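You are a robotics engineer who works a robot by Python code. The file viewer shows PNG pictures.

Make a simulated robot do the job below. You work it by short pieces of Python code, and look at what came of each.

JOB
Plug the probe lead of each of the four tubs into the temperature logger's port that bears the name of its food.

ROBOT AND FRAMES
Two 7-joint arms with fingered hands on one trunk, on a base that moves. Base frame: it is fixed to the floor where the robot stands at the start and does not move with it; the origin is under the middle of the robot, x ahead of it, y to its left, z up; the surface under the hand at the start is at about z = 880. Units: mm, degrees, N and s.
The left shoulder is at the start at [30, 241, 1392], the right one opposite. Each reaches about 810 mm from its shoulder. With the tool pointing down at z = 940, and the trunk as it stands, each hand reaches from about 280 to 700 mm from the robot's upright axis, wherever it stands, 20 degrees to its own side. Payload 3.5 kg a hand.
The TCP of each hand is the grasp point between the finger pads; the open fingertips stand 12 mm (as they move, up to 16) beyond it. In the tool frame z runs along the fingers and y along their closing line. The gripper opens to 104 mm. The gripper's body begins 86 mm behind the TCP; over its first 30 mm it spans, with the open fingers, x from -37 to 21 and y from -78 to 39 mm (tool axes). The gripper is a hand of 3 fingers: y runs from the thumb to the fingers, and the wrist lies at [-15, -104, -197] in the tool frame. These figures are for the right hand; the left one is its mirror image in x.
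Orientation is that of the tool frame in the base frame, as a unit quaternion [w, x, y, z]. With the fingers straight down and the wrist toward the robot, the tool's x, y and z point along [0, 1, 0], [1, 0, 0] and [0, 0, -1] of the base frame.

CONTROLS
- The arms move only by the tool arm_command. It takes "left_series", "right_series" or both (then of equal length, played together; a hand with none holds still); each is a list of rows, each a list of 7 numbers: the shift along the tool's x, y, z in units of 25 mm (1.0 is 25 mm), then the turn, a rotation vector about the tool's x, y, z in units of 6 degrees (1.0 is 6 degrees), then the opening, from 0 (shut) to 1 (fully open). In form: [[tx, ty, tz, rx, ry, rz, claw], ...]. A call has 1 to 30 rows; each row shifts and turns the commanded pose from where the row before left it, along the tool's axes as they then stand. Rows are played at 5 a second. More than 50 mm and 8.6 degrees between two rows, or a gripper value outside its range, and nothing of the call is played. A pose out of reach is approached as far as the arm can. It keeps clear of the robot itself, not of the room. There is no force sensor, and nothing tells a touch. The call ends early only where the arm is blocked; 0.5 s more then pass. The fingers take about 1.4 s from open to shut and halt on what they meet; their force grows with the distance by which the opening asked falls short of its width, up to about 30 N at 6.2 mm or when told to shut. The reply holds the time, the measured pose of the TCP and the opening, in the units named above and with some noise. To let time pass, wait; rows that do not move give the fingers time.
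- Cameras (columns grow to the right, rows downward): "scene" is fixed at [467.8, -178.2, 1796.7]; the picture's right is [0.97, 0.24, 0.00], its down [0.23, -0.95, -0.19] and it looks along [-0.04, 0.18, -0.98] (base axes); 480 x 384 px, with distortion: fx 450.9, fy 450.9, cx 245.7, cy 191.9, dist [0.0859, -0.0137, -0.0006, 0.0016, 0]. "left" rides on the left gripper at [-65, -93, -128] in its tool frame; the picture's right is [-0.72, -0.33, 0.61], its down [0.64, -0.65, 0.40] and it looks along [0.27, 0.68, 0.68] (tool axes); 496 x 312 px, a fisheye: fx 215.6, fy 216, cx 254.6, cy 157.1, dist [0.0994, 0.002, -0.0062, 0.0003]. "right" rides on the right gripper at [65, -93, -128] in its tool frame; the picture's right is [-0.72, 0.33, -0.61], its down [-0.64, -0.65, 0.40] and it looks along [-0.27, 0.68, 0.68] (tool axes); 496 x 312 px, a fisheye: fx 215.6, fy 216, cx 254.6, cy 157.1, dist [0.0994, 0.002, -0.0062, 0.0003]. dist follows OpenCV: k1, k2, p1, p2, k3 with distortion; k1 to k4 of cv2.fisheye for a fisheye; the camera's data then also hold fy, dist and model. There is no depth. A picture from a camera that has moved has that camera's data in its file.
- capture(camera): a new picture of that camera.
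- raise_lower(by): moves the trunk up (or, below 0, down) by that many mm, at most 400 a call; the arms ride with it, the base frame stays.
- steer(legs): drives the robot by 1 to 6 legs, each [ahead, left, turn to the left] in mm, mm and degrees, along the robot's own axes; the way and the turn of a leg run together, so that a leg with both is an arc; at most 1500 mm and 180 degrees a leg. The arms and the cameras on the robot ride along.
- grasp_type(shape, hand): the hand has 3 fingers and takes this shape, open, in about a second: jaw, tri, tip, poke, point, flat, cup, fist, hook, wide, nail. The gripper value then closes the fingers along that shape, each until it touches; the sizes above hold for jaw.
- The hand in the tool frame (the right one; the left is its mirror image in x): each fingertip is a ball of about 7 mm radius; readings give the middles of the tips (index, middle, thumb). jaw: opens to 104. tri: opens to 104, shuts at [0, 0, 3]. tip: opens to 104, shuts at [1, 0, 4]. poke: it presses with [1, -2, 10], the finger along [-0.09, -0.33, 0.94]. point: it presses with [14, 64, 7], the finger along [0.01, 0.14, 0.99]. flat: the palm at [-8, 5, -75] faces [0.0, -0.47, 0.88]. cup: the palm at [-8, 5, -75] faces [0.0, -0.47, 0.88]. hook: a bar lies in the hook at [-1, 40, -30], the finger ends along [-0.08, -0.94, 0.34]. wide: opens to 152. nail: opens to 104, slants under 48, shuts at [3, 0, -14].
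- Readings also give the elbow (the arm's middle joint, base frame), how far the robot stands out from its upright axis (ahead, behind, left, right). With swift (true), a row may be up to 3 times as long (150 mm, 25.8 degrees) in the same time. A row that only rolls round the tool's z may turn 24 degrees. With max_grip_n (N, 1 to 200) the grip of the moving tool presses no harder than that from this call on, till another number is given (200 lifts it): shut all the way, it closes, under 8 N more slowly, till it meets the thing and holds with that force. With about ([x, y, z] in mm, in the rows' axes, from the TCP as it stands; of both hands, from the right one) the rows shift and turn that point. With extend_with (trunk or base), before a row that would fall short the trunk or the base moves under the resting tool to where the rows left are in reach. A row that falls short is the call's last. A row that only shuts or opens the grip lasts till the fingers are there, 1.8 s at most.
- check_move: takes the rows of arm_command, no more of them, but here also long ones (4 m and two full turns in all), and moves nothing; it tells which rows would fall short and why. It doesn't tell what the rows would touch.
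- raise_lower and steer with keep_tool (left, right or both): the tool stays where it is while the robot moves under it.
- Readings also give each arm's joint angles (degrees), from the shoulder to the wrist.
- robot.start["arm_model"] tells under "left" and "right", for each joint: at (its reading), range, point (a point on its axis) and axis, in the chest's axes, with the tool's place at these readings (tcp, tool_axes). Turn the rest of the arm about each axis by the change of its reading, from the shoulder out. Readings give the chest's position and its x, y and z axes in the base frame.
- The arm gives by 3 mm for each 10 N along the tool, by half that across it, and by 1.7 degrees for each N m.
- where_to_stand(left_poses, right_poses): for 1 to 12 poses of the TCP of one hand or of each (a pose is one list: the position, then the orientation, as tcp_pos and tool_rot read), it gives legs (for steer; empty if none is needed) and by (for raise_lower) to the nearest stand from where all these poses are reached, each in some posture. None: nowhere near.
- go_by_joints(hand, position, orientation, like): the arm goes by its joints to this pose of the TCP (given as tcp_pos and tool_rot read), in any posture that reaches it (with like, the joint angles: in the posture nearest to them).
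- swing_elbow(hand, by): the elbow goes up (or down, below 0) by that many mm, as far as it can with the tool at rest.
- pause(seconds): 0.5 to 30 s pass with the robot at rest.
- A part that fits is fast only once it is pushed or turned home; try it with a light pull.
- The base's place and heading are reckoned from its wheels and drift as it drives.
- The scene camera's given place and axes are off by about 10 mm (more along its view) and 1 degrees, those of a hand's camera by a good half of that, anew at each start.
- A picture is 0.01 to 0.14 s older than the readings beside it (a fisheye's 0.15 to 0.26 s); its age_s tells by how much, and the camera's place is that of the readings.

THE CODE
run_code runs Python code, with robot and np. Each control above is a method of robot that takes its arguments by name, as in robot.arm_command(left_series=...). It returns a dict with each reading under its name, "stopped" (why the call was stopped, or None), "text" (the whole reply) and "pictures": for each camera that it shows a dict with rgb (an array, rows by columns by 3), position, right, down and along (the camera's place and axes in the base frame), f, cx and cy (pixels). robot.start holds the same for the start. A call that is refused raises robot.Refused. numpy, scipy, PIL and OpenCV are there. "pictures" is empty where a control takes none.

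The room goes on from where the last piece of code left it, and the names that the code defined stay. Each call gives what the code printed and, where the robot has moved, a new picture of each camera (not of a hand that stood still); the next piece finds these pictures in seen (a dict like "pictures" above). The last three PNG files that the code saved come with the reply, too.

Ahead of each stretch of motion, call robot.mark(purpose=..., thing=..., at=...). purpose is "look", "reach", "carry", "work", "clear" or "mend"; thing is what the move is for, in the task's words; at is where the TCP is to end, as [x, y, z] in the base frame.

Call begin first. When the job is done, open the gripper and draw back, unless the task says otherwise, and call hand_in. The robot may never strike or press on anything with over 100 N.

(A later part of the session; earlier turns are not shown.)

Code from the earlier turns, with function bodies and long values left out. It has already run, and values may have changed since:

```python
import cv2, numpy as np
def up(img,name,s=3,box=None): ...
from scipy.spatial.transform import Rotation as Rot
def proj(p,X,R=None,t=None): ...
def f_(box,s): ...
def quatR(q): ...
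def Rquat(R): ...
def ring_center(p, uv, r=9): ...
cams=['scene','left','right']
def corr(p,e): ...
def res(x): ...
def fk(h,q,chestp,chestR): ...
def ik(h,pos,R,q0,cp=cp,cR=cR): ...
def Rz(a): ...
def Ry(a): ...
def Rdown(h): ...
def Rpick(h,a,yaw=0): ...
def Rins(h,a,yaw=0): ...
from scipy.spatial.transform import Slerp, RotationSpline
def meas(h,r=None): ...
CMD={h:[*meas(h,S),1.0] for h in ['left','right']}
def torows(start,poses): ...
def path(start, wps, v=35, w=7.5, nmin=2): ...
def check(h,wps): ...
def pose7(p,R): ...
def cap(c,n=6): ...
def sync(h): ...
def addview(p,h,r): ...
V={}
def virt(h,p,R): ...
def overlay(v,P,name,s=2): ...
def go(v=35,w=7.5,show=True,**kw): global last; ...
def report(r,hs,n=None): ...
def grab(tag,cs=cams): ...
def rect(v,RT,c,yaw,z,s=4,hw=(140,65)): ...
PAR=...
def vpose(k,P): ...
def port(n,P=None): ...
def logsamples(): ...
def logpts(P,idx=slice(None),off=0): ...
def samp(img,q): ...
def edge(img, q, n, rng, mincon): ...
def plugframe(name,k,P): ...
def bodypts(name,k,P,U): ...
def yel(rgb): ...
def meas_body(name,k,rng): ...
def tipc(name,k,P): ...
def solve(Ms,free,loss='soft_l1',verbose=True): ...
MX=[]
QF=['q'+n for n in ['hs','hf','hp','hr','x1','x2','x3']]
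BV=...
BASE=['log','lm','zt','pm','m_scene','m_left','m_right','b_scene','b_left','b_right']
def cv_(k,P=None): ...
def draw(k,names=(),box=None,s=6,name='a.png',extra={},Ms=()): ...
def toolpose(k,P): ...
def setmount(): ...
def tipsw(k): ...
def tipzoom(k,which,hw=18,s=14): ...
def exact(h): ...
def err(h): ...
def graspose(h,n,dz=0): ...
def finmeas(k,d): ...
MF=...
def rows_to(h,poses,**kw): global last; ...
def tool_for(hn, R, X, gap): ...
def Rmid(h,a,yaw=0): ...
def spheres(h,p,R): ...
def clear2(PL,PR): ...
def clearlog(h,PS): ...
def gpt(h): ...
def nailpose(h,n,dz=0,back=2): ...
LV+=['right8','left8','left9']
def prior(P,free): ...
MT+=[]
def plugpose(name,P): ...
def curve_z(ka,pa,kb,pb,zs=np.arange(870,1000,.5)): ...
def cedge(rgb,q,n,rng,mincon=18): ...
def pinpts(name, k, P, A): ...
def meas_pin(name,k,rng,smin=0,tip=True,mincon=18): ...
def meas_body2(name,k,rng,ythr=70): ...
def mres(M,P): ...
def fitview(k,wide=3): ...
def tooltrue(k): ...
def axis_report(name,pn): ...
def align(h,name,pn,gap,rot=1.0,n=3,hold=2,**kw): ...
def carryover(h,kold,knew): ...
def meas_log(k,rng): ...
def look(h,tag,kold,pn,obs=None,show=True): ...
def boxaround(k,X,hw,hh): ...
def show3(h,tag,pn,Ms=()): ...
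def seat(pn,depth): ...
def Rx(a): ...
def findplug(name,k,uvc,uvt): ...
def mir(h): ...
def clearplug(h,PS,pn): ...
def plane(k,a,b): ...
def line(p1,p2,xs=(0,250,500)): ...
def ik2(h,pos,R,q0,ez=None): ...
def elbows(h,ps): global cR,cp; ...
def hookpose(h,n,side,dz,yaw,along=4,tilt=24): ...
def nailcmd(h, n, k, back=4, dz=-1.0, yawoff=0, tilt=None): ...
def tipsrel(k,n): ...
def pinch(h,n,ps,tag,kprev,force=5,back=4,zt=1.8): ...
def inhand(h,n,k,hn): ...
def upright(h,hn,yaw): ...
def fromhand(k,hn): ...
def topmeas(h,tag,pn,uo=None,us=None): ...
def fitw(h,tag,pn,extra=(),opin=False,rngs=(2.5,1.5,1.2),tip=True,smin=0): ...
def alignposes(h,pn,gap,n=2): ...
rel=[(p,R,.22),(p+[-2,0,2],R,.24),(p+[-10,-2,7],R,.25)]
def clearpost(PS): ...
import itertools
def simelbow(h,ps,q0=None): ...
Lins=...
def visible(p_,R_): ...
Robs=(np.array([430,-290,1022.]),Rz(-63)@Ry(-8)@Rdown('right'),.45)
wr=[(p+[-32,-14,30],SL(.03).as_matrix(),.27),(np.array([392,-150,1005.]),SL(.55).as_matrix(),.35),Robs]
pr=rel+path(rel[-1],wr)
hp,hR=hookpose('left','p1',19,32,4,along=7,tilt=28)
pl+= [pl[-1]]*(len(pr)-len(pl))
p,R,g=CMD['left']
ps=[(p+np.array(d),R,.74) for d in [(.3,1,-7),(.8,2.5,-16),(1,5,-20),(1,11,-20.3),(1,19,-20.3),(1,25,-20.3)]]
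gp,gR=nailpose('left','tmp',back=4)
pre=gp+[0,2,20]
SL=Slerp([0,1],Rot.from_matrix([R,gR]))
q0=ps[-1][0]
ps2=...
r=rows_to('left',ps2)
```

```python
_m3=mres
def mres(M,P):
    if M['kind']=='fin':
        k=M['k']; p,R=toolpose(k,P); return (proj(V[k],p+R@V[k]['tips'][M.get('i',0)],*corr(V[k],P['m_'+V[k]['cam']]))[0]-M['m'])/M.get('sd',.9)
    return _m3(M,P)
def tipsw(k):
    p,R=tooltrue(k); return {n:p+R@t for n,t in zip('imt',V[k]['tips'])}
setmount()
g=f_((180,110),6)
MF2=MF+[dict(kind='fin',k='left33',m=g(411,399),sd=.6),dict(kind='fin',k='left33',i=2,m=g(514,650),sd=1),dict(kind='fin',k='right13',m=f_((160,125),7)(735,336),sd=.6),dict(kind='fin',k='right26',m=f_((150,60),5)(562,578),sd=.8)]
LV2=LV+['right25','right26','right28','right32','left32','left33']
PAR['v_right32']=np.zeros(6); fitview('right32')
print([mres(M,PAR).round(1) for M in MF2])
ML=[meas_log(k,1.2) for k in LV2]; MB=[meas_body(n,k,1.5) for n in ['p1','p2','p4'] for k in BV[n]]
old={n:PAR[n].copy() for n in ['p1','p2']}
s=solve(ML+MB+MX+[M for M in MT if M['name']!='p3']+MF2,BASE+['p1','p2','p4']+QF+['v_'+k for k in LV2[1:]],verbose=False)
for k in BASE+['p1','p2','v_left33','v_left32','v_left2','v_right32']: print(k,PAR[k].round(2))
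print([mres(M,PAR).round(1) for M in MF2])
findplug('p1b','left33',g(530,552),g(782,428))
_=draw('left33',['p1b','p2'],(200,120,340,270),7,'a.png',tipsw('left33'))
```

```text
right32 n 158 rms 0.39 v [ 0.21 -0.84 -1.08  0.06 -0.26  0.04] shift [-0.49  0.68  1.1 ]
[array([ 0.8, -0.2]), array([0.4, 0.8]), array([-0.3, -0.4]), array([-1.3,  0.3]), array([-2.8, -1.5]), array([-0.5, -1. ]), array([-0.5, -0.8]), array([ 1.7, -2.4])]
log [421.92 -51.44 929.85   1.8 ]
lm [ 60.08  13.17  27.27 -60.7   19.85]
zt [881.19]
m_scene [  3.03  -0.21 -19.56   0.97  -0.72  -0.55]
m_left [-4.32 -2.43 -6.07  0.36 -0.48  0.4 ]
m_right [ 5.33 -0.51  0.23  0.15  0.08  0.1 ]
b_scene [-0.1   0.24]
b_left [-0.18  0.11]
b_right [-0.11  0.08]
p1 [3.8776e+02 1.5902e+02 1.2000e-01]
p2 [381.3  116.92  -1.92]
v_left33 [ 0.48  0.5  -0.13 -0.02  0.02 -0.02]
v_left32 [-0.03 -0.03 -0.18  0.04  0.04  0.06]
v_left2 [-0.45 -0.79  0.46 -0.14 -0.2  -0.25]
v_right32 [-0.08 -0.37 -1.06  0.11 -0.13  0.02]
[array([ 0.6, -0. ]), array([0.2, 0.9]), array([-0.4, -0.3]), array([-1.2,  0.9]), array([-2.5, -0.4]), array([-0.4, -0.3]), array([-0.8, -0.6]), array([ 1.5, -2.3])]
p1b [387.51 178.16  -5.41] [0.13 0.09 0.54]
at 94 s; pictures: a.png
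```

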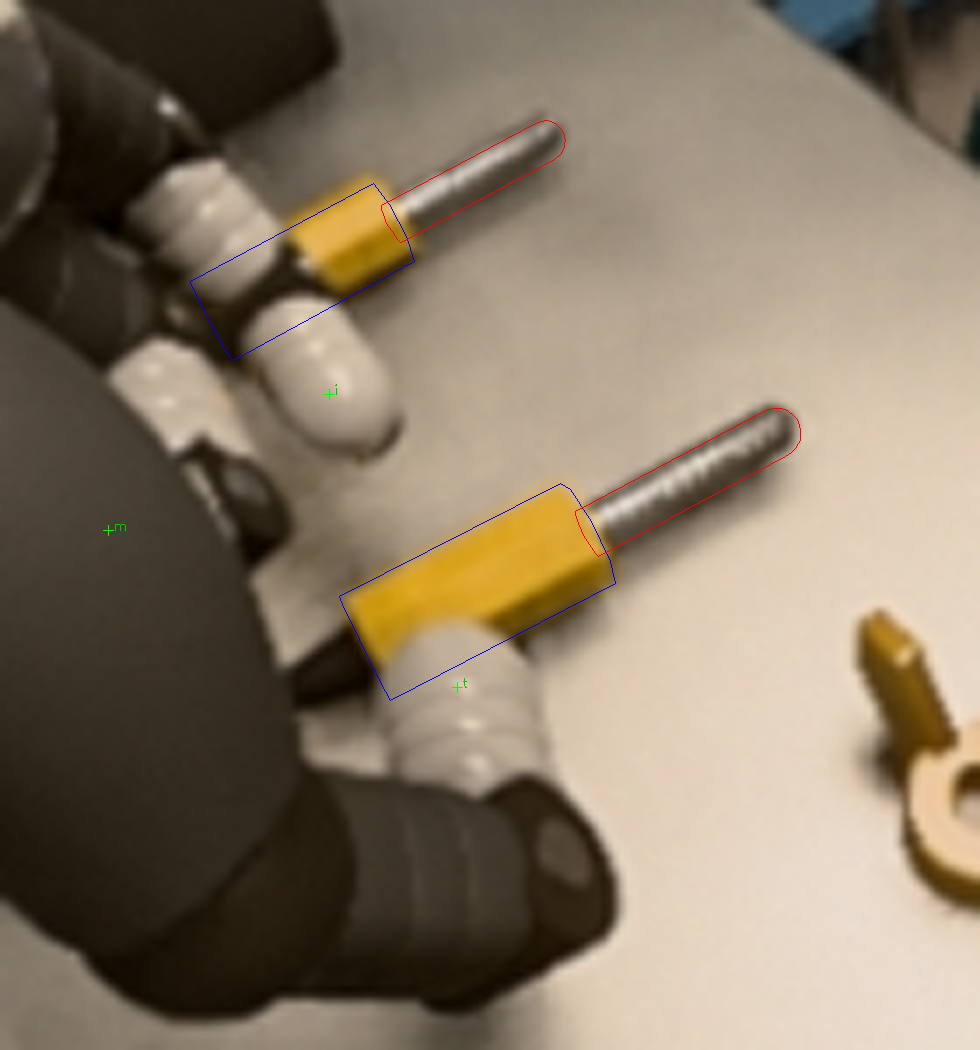

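```python
g1,gR=nailcmd('left','p1b','left33'); print(g1)
ps=path(CMD['left'],[(g1+[0,0,12],gR,.26),(g1,gR,.26)],v=8,w=5); print(check('left',ps).split('\n')[0],clearpost(ps))
robot.mark(purpose='reach',thing='plug of the FISH probe lead',at=g1.round().tolist())
pinch('left','p1b',ps,'34','left33')
_=draw('left34c',['p1b','p2'],(200,130,340,270),7,'a.png',tipsw('left34c'))
```

```text
[388.22958479 179.89527483 877.15499446]
every row is in reach [30. 29. 25. 23.]
rows 5 stopped None t 95.1
left [388.4 175.4 874.3] err [ 0.2 -4.5 -2.9] [-0.34 -0.22 -0.14] gap 28.1 [[-2.3, 21.4, -13.7], [9.4, -4.1, -46.9], [-0.5, -22.4, -14.8]] [41.3, 19.4, -38.4, 52.1, 78.2, -96.3, -73.1] [235.0, 323.3, 1118.5]
chest [16.6, 0.0, 1333.9] [-1.6, 0.7, 0.1]
left exact [386.87 175.26 875.51] err [-1.36 -4.64 -1.65] [-0.31 -0.25 -0.16]
[[  3.5 -23.8   0.8]
 [  5.8  20.    1. ]]
correction [-0.3  0.7  0.9]
rows 3 stopped None t 97.2
left [387.5 176.2 875.6] err [-0.5 -4.4 -2.4] [-0.34 -0.22 -0.14] gap 9.4 [[-4.8, 10.6, -12.8], [8.7, -4.7, -52.5], [-3.4, -14.2, -14.9]] [41.3, 19.5, -38.3, 52.4, 78.2, -96.4, -72.9] [237.1, 322.6, 1121.4]
chest [16.8, -0.1, 1333.9] [-1.6, 0.7, 0.1]
left exact [386.91 176.06 876.59] err [-1.06 -4.56 -1.45] [-0.42 -0.28 -0.11]
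[[  0.8 -12.1   2.1]
 [  3.   12.7   3.4]] 24.92809659801566
at 97 s; pictures: scene, left, a.png
```

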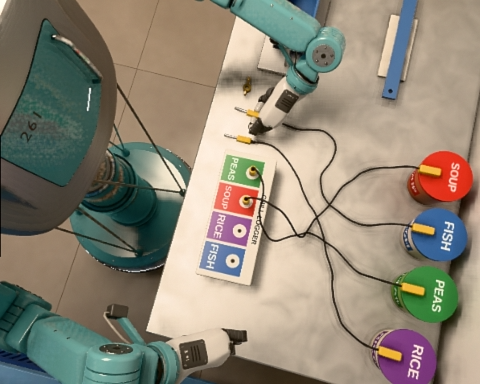

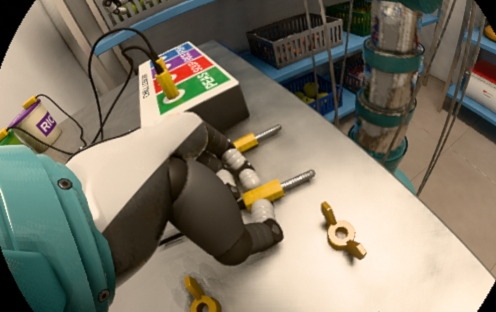

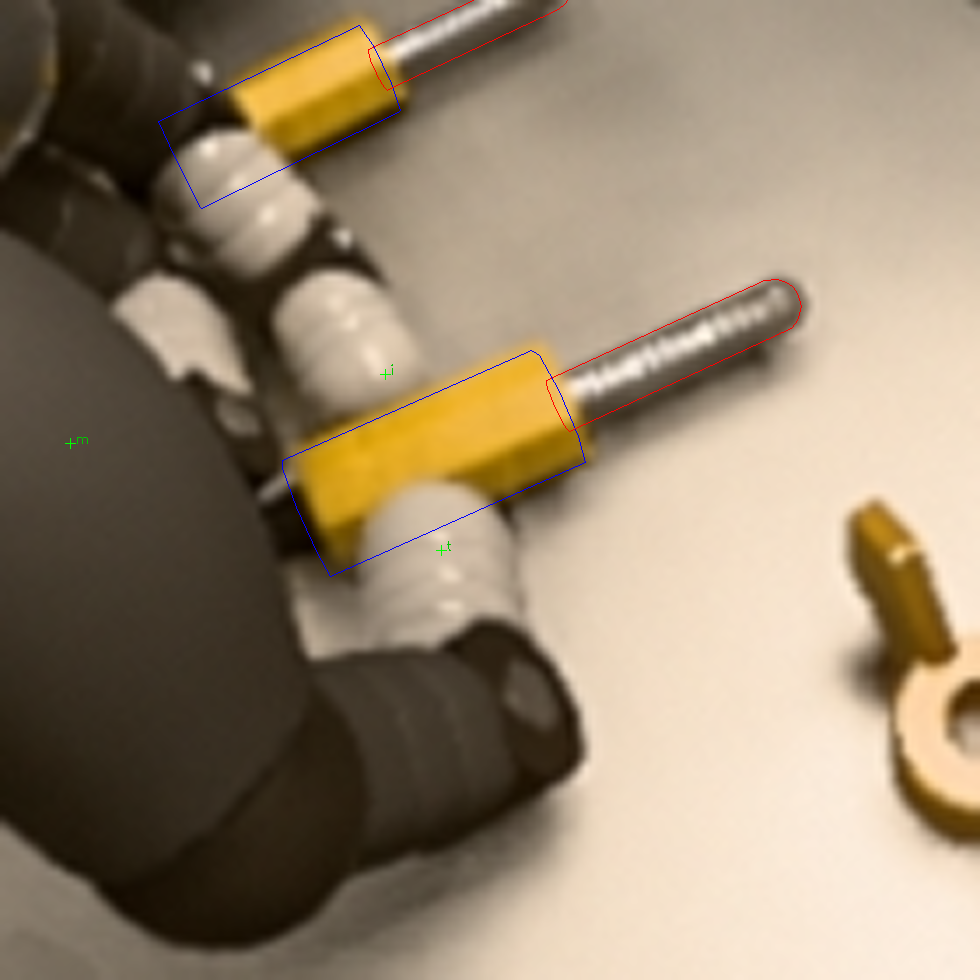

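```python
up(V['scene33']['rgb'],'a.png',7,(215,100,400,270)); up(V['left33']['rgb'],'b.png',7,(60,20,220,160)); up(V['right32']['rgb'],'c.png',6,(60,0,280,140))
inhand('left','p1b','left34c','h1')
p,R,_g=CMD['left']
for yw in [0,-6,-12]:
    Ri=upright('left','h1',yw); T=tool_for('h1',Ri,port('fish'),11)+[1,3.5,1]; SL=Slerp([0,1],Rot.from_matrix([R,Ri]))
    wps=[(p+[0,0,25],R,0),(np.array([420,165,990.]),SL(.2).as_matrix(),0),(np.array([520,85,1065.]),SL(.65).as_matrix(),0),(np.array([540,-50,1075.]),SL(.95).as_matrix(),0),(np.array([475,-132,1040.]),Ri,0),(T,Ri,0)]
    ps=path(CMD['left'],wps,30,7); fin=[(T-[0,0,41],Ri,0)]
    print(yw,T.round(),len(ps),'log',clearlog('left',ps+fin),'peas',clearplug('left',ps+fin,'peas'),'soup',clearplug('left',ps+fin,'soup'),'post',clearpost(ps).min(),'other',clear2(ps,[CMD['right']]*len(ps)).min()); elbows('left',ps); print(check('left',ps+[(T-[0,0,49],Ri,0)]).split('\n')[0])
```

```text
tmp [386.59 177.59  -6.67] [0.09 0.08 0.18]
[ -5.3  -0.8 -10.2] [ 0.893  0.02  -0.449]
0 [ 437. -139.  987.] 22 log [ 13.  43.  63.  77.  89.  99. 109. 118. 128. 137. 143. 147. 150. 145.
 131. 124. 112.  97.  83.  69.  60.  51.  10.] peas [ 75.  74.  69.  63.  62.  65.  72.  80.  90.  99. 104. 107.  98.  72.
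  52.  49.  59.  77.  91. 104. 114. 115. 108.] soup [134. 134. 129. 122. 118. 116. 115. 116. 117. 116. 111. 107. 101. 100.
  76.  58.  48.  55.  66.  60.  58.  59.  59.] post 32.0 other 61.0
elbow y [333. 351. 363. 369. 372. 372. 368. 362. 355. 348. 339. 323. 301. 278.
 257. 235. 215. 199. 194. 193. 193. 193.] z [1122. 1121. 1124. 1128. 1130. 1132. 1134. 1135. 1133. 1128. 1120. 1111.
 1103. 1094. 1086. 1082. 1074. 1064. 1056. 1049. 1044. 1042.] end q [ 13.  -5. -54.  95. -17. -38. -48.]
every row is in reach
-6 [ 437. -140.  987.] 22 log [ 13.  43.  63.  77.  90. 100. 109. 118. 129. 138. 143. 147. 150. 144.
 130. 123. 112.  96.  81.  65.  53.  49.  10.] peas [ 75.  74.  69.  63.  63.  66.  73.  80.  90.  98. 102. 106. 103.  75.
  52.  44.  47.  61.  75.  88.  98. 103.  93.] soup [134. 134. 129. 123. 119. 117. 116. 117. 117. 116. 110. 105. 101.  97.
  83.  62.  46.  46.  55.  55.  53.  54.  53.] post 32.0 other 65.0
elbow y [333. 351. 363. 368. 371. 371. 368. 362. 355. 348. 340. 325. 305. 284.
 264. 244. 224. 209. 203. 201. 202. 202.] z [1122. 1121. 1124. 1128. 1131. 1133. 1134. 1135. 1133. 1128. 1120. 1112.
 1104. 1096. 1088. 1083. 1074. 1064. 1055. 1048. 1044. 1042.] end q [ 14.  -3. -51.  96.  -4. -36. -61.]
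every row is in reach
-12 [ 437. -141.  987.] 22 log [ 13.  43.  64.  78.  91. 100. 110. 119. 129. 138. 143. 146. 149. 144.
 130. 123. 111.  96.  80.  61.  47.  42.  10.] peas [ 75.  74.  69.  64.  63.  67.  73.  80.  90.  97. 101. 105. 108.  80.
  54.  42.  37.  46.  58.  71.  82.  87.  77.] soup [134. 134. 129. 123. 120. 118. 118. 118. 118. 116. 110. 104. 102.  96.
  91.  68.  47.  39.  45.  51.  48.  48.  48.] post 32.0 other 70.0
elbow y [333. 351. 362. 367. 370. 370. 367. 361. 354. 348. 340. 326. 308. 288.
 270. 251. 233. 218. 212. 211. 211. 212.] z [1122. 1121. 1124. 1129. 1131. 1133. 1135. 1136. 1134. 1129. 1122. 1114.
 1106. 1098. 1090. 1086. 1076. 1065. 1056. 1049. 1045. 1043.] end q [ 15.  -1. -50.  96.  10. -35. -73.]
every row is in reach
at 97 s; pictures: scene, a.png, b.png, c.png
```

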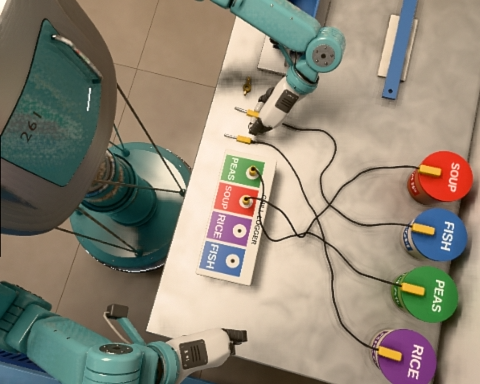

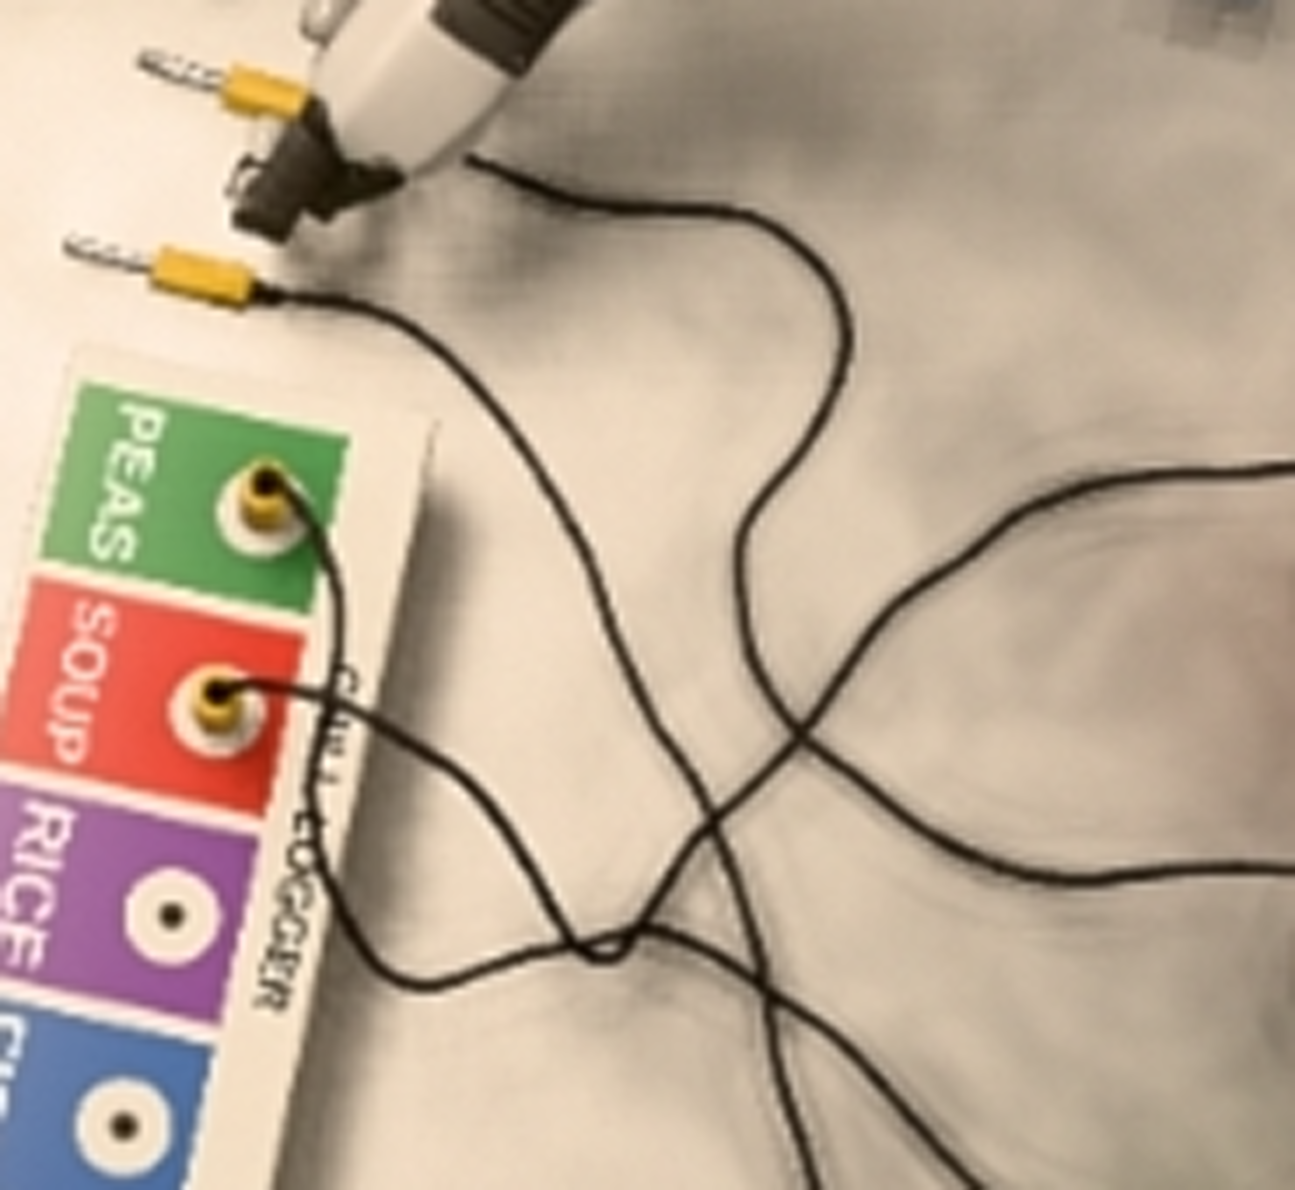

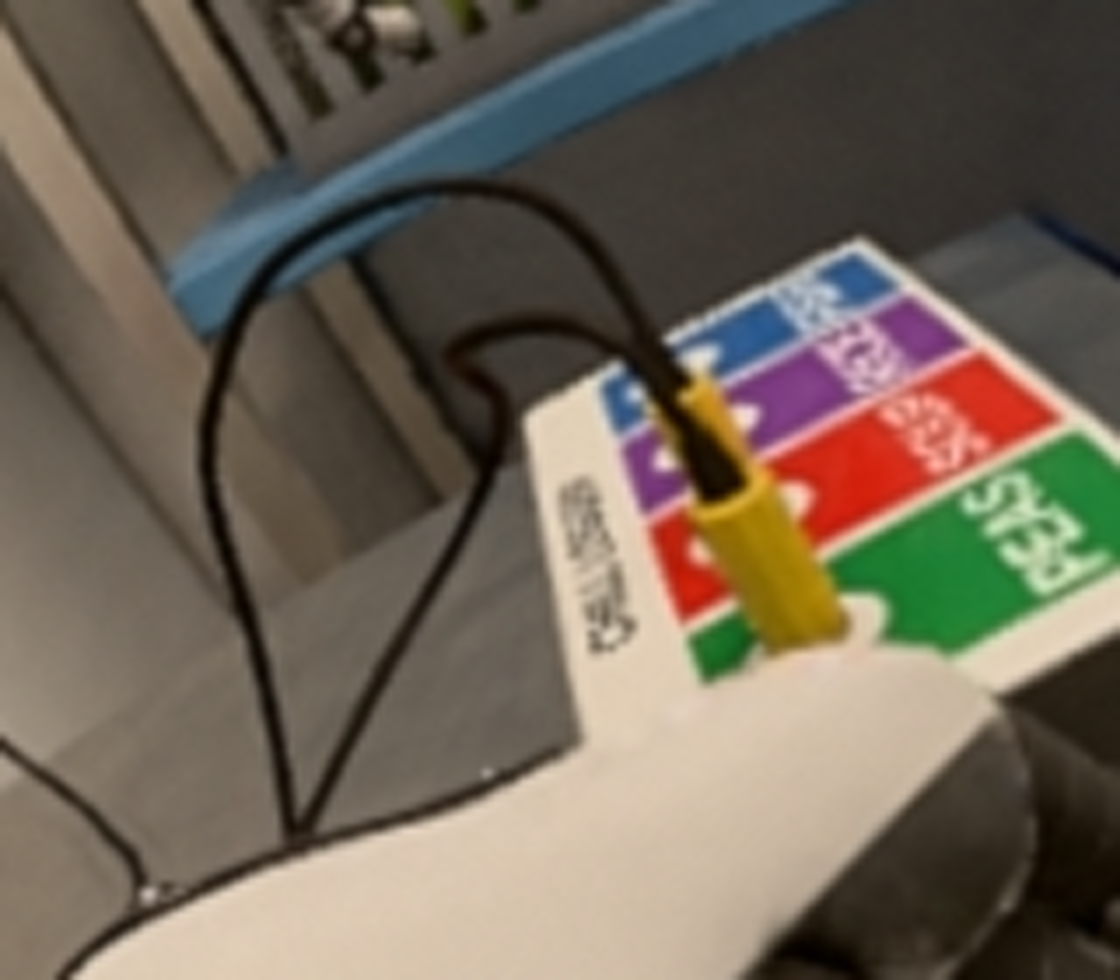

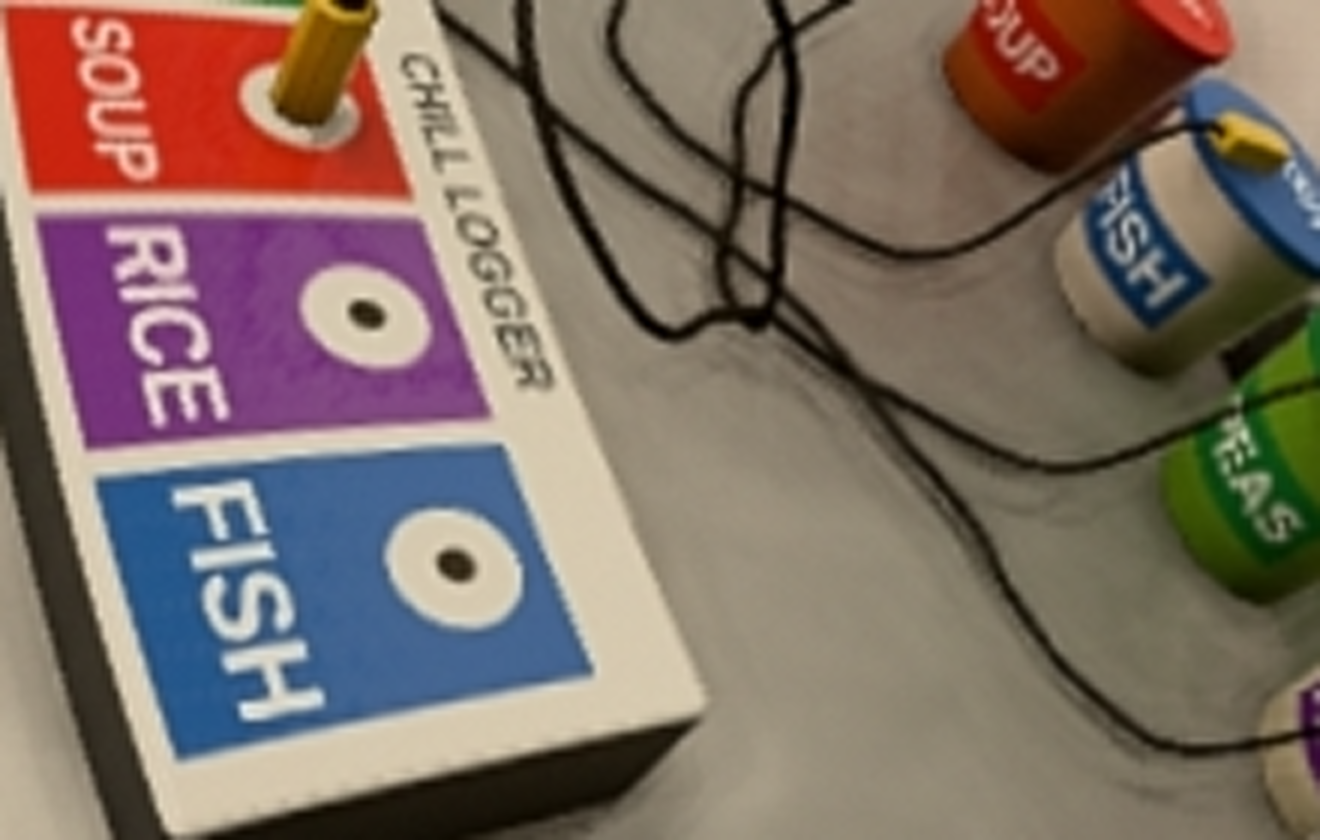

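```python
import inspect
grab('35')
up(V['scene35']['rgb'],'a.png',3)
up(V['right35']['rgb'],'b.png',3)
up(V['left35']['rgb'],'c.png',3)
print(CMD['left'][0],CMD['left'][2],CMD['right'][0])
```

```text
[387.9752071  180.62311286 878.0443835 ] 0 [ 430. -290. 1022.]
at 97 s; pictures: a.png, b.png, c.png
```

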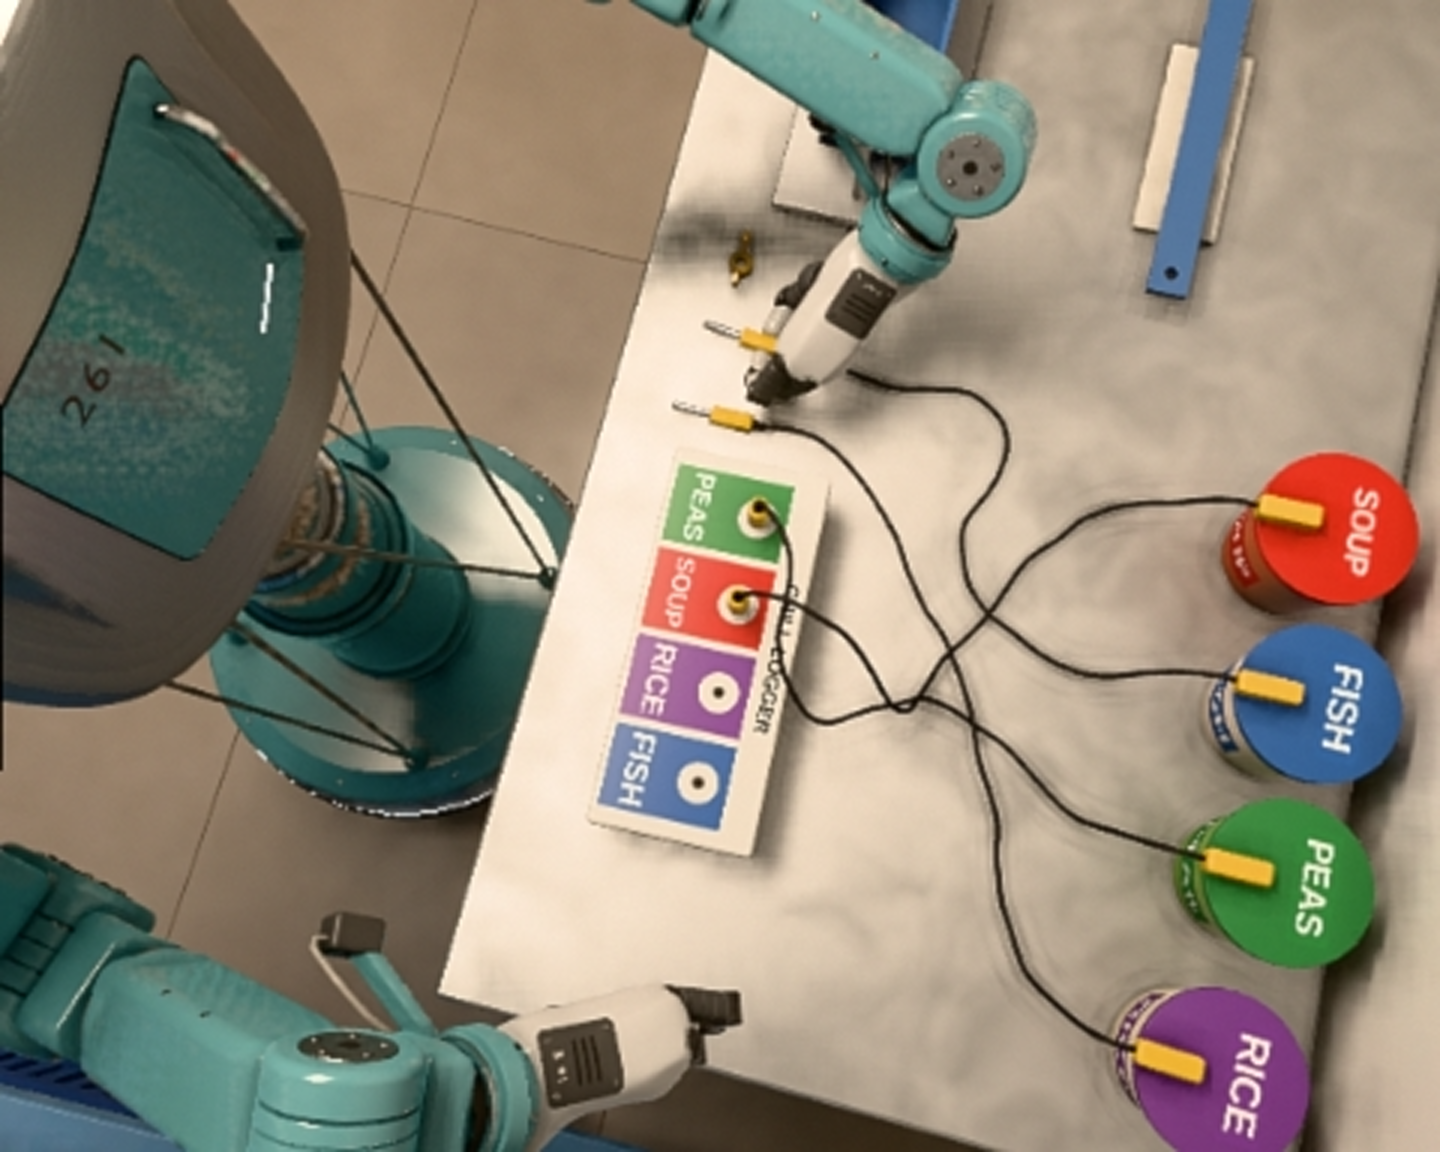

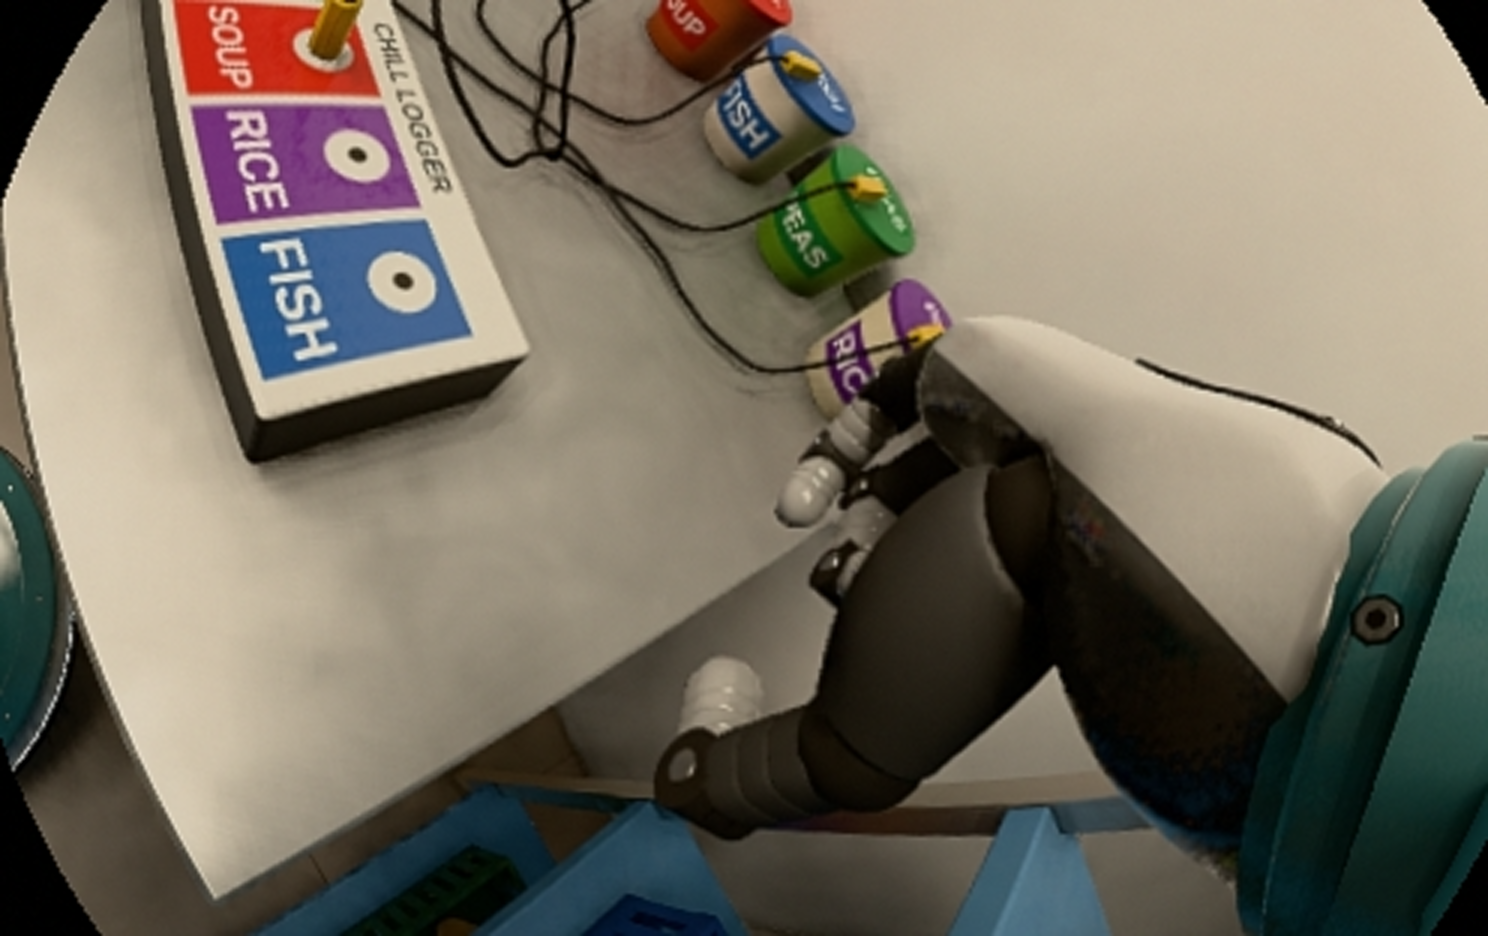

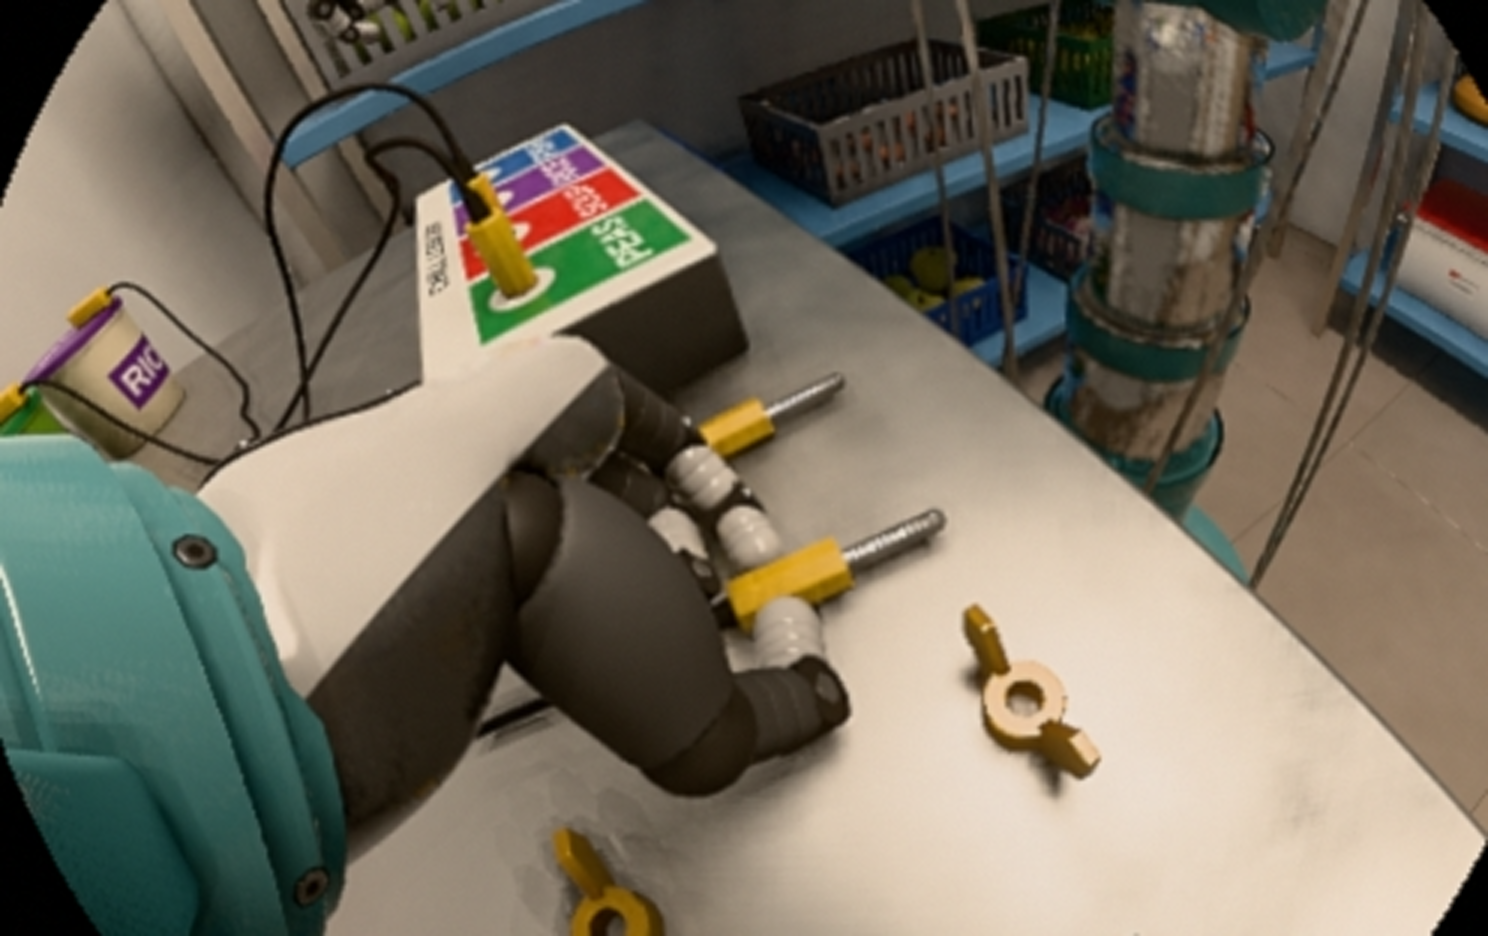

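```python
yw=-6
p,R,_=CMD['left']; Ri=upright('left','h1',yw)
T=tool_for('h1',Ri,port('fish'),11)+[1,3.5,1]
SL=Slerp([0,1],Rot.from_matrix([R,Ri])); S=lambda t:SL(t).as_matrix()
wps=[(p+[0,0,25],R,0),(np.array([420,165,990.]),S(.2),0),(np.array([525,85,1070.]),S(.65),0),(np.array([550,-50,1082.]),S(.95),0),(np.array([478,-135,1042.]),Ri,0),(T,Ri,0)]
st=(p+[0,0,5],R,0)
ps=[st]+path(st,wps,30,7); ps+= [ps[-1]]*3
print(len(ps)); print(T.round(1)); print(Ri.round(2))
print('wrist',(T+Ri@(np.array([-15,-104,-197])*mir('left'))).round(), 'cam',(T+Ri@np.array([-65,-93,-128])).round())
print(clearplug('left',ps,'soup'),clearplug('left',ps,'peas'),clearpost(ps))
print(clearlog('left',ps))
elbows('left',ps)
print(check('left',ps))
print(np.array([a[0] for a in ps]).round())
```

```text
26
[ 437.1 -140.   987.2]
[[ 0.45 -0.1   0.89]
 [-0.03 -0.99 -0.1 ]
 [ 0.89  0.02 -0.45]]
wrist [ 280.  -17. 1087.] cam [304. -33. 985.]
[135. 134. 133. 128. 122. 119. 117. 118. 120. 122. 121. 116. 114. 109.
 108.  80.  59.  44.  45.  54.  55.  53.  54.  54.  54.  54.] [ 75.  75.  74.  68.  63.  63.  68.  76.  86.  98. 106. 112. 115.  99.
  73.  54.  48.  51.  64.  76.  87.  98. 103. 103. 103. 103.] [ 26.  36.  56.  72.  87.  98. 114. 136. 150. 155. 159. 166. 180. 200.
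 222. 242. 266. 288. 302. 307. 308. 308. 307. 307. 307. 307.]
[  3.  18.  48.  66.  80.  93. 103. 114. 124. 136. 145. 151. 156. 160.
 147. 135. 127. 114.  98.  81.  64.  53.  49.  49.  49.  49.]
elbow y [329. 335. 354. 364. 369. 372. 370. 366. 359. 352. 345. 334. 317. 297.
 276. 257. 236. 217. 204. 201. 201. 202. 203. 203. 203. 203.] z [1121. 1122. 1122. 1125. 1129. 1131. 1134. 1136. 1137. 1135. 1129. 1122.
 1115. 1107. 1099. 1093. 1087. 1076. 1066. 1056. 1049. 1044. 1042. 1042.
 1042. 1042.] end q [ 14.  -3. -52.  96.  -4. -36. -61.]
every row is in reach
left fingertips at the last pose, as now bent (base frame): [[421.0, -152.0, 989.0], [393.0, -134.0, 1018.0], [423.0, -127.0, 990.0]]
[[ 388.  181.  883.]
 [ 388.  181.  898.]
 [ 391.  179.  928.]
 [ 402.  174.  958.]
 [ 416.  167.  983.]
 [ 430.  160. 1003.]
 [ 449.  150. 1021.]
 [ 471.  137. 1037.]
 [ 492.  122. 1051.]
 [ 510.  106. 1062.]
 [ 524.   88. 1069.]
 [ 532.   66. 1073.]
 [ 539.   36. 1077.]
 [ 545.    3. 1080.]
 [ 549.  -28. 1082.]
 [ 550.  -55. 1082.]
 [ 538.  -83. 1077.]
 [ 518. -109. 1067.]
 [ 494. -128. 1053.]
 [ 474. -136. 1038.]
 [ 456. -139. 1016.]
 [ 443. -140.  997.]
 [ 437. -140.  987.]
 [ 437. -140.  987.]
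 [ 437. -140.  987.]
 [ 437. -140.  987.]]
at 97 s; pictures: scene
```

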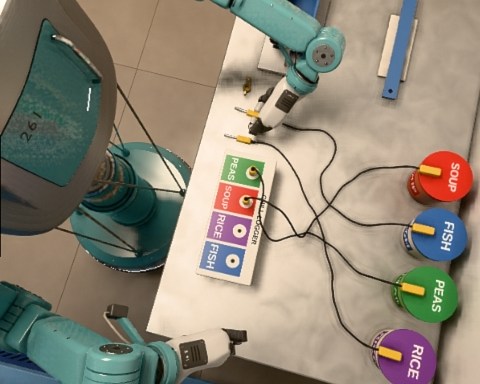

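```python
robot.mark(purpose="carry",thing="FISH probe lead's plug to the logger's FISH port",at=T.round().tolist())
r=rows_to('left',ps); err('left'); grab('36')
for c in cams: fitview(c+'36',4)
fromhand('left36','h1'); axis_report('w','fish'); show3('left','36','fish')
```

```text
rows 26 stopped None t 102.5
left [ 434.3 -143.   985.9] err [-2.8 -3.  -1.3] [-0.26 -0.04  0.01] gap 9.1 [[-4.8, 10.6, -12.8], [8.3, -4.5, -57.0], [-3.4, -14.2, -14.9]] [16.2, -1.0, -55.3, 95.8, -6.6, -35.8, -54.0] [124.6, 211.1, 1043.1]
chest [16.8, -0.1, 1333.6] [-1.6, 0.7, 0.1]
left exact [ 434.64 -143.3   983.96] err [-2.41 -3.27 -3.28] [-0.22  0.02 -0.11]
scene36 n 165 rms 0.48 v [ 0.06 -0.05  0.34 -0.01 -0.    0.06] shift [ 0.03  0.13 -0.33]
left36 n 132 rms 0.45 v [-0.56 -0.21 -0.63 -0.11 -0.04  0.26] shift [-0.71  0.2   0.47]
right36 n 14 rms 0.25 v [ 0.21 -0.01 -0.48 -0.05 -0.01  0.05] shift [-0.25 -0.07  0.46]
centre [ 422.77 -140.91  984.57] axis [-0.004  0.002  1.   ] lean deg (x,y) [-0.2  0.1] end-port [-1.8   0.53  9.63]
at 103 s; pictures: scene, left, a.png, b.png
```

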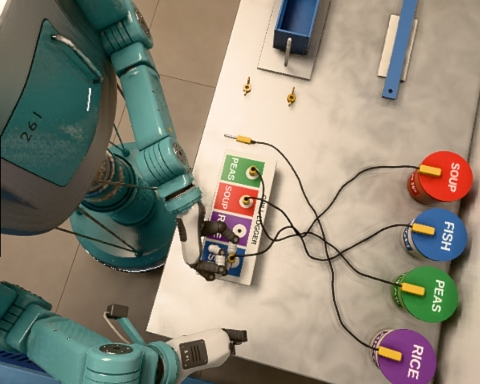

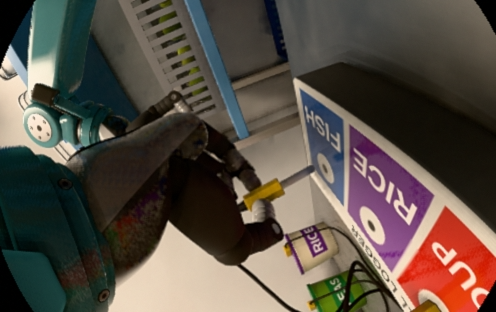

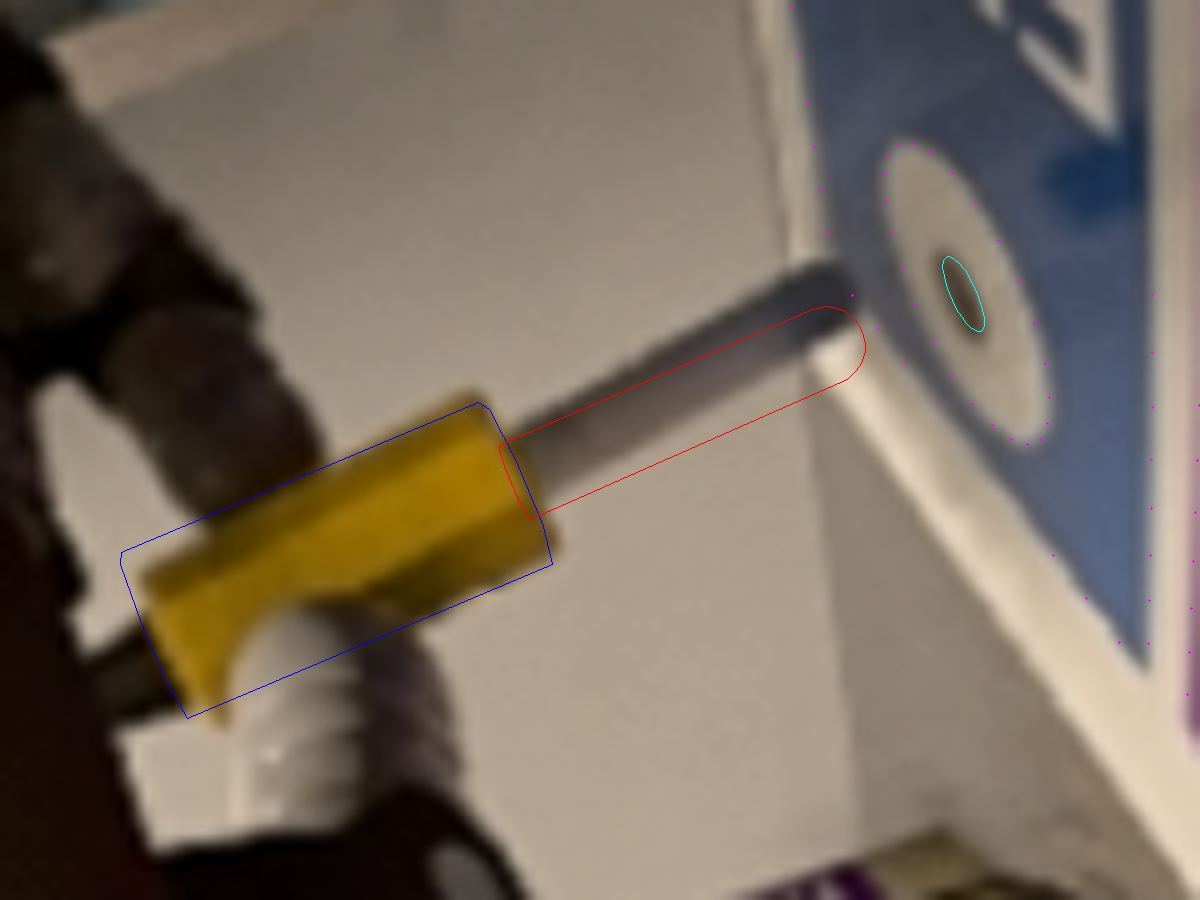

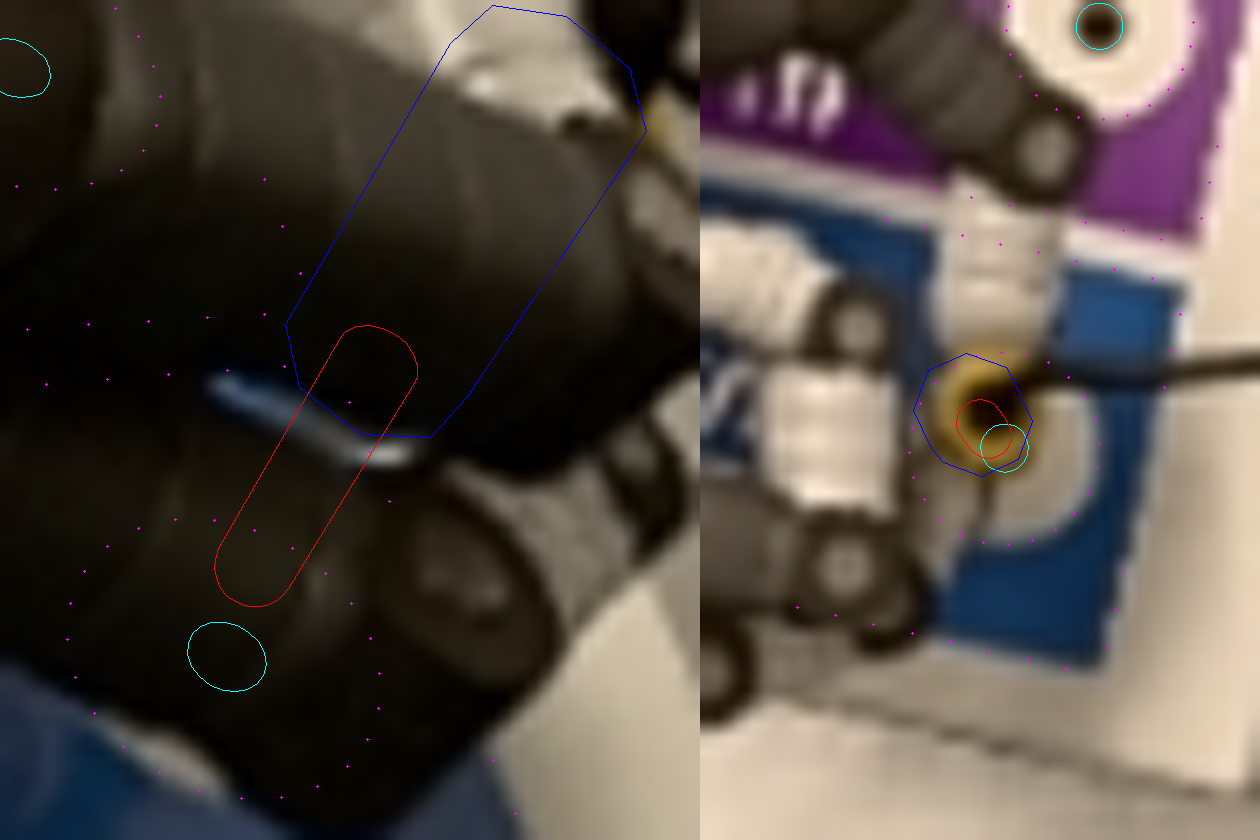

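```python
draw('right36',['w'],None,3,'a.png')
up(V['scene36']['rgb'],'b.png',5,(150,130,400,330))
up(V['left36']['rgb'],'c.png',3)
```

```text
at 103 s; pictures: a.png, b.png, c.png
```

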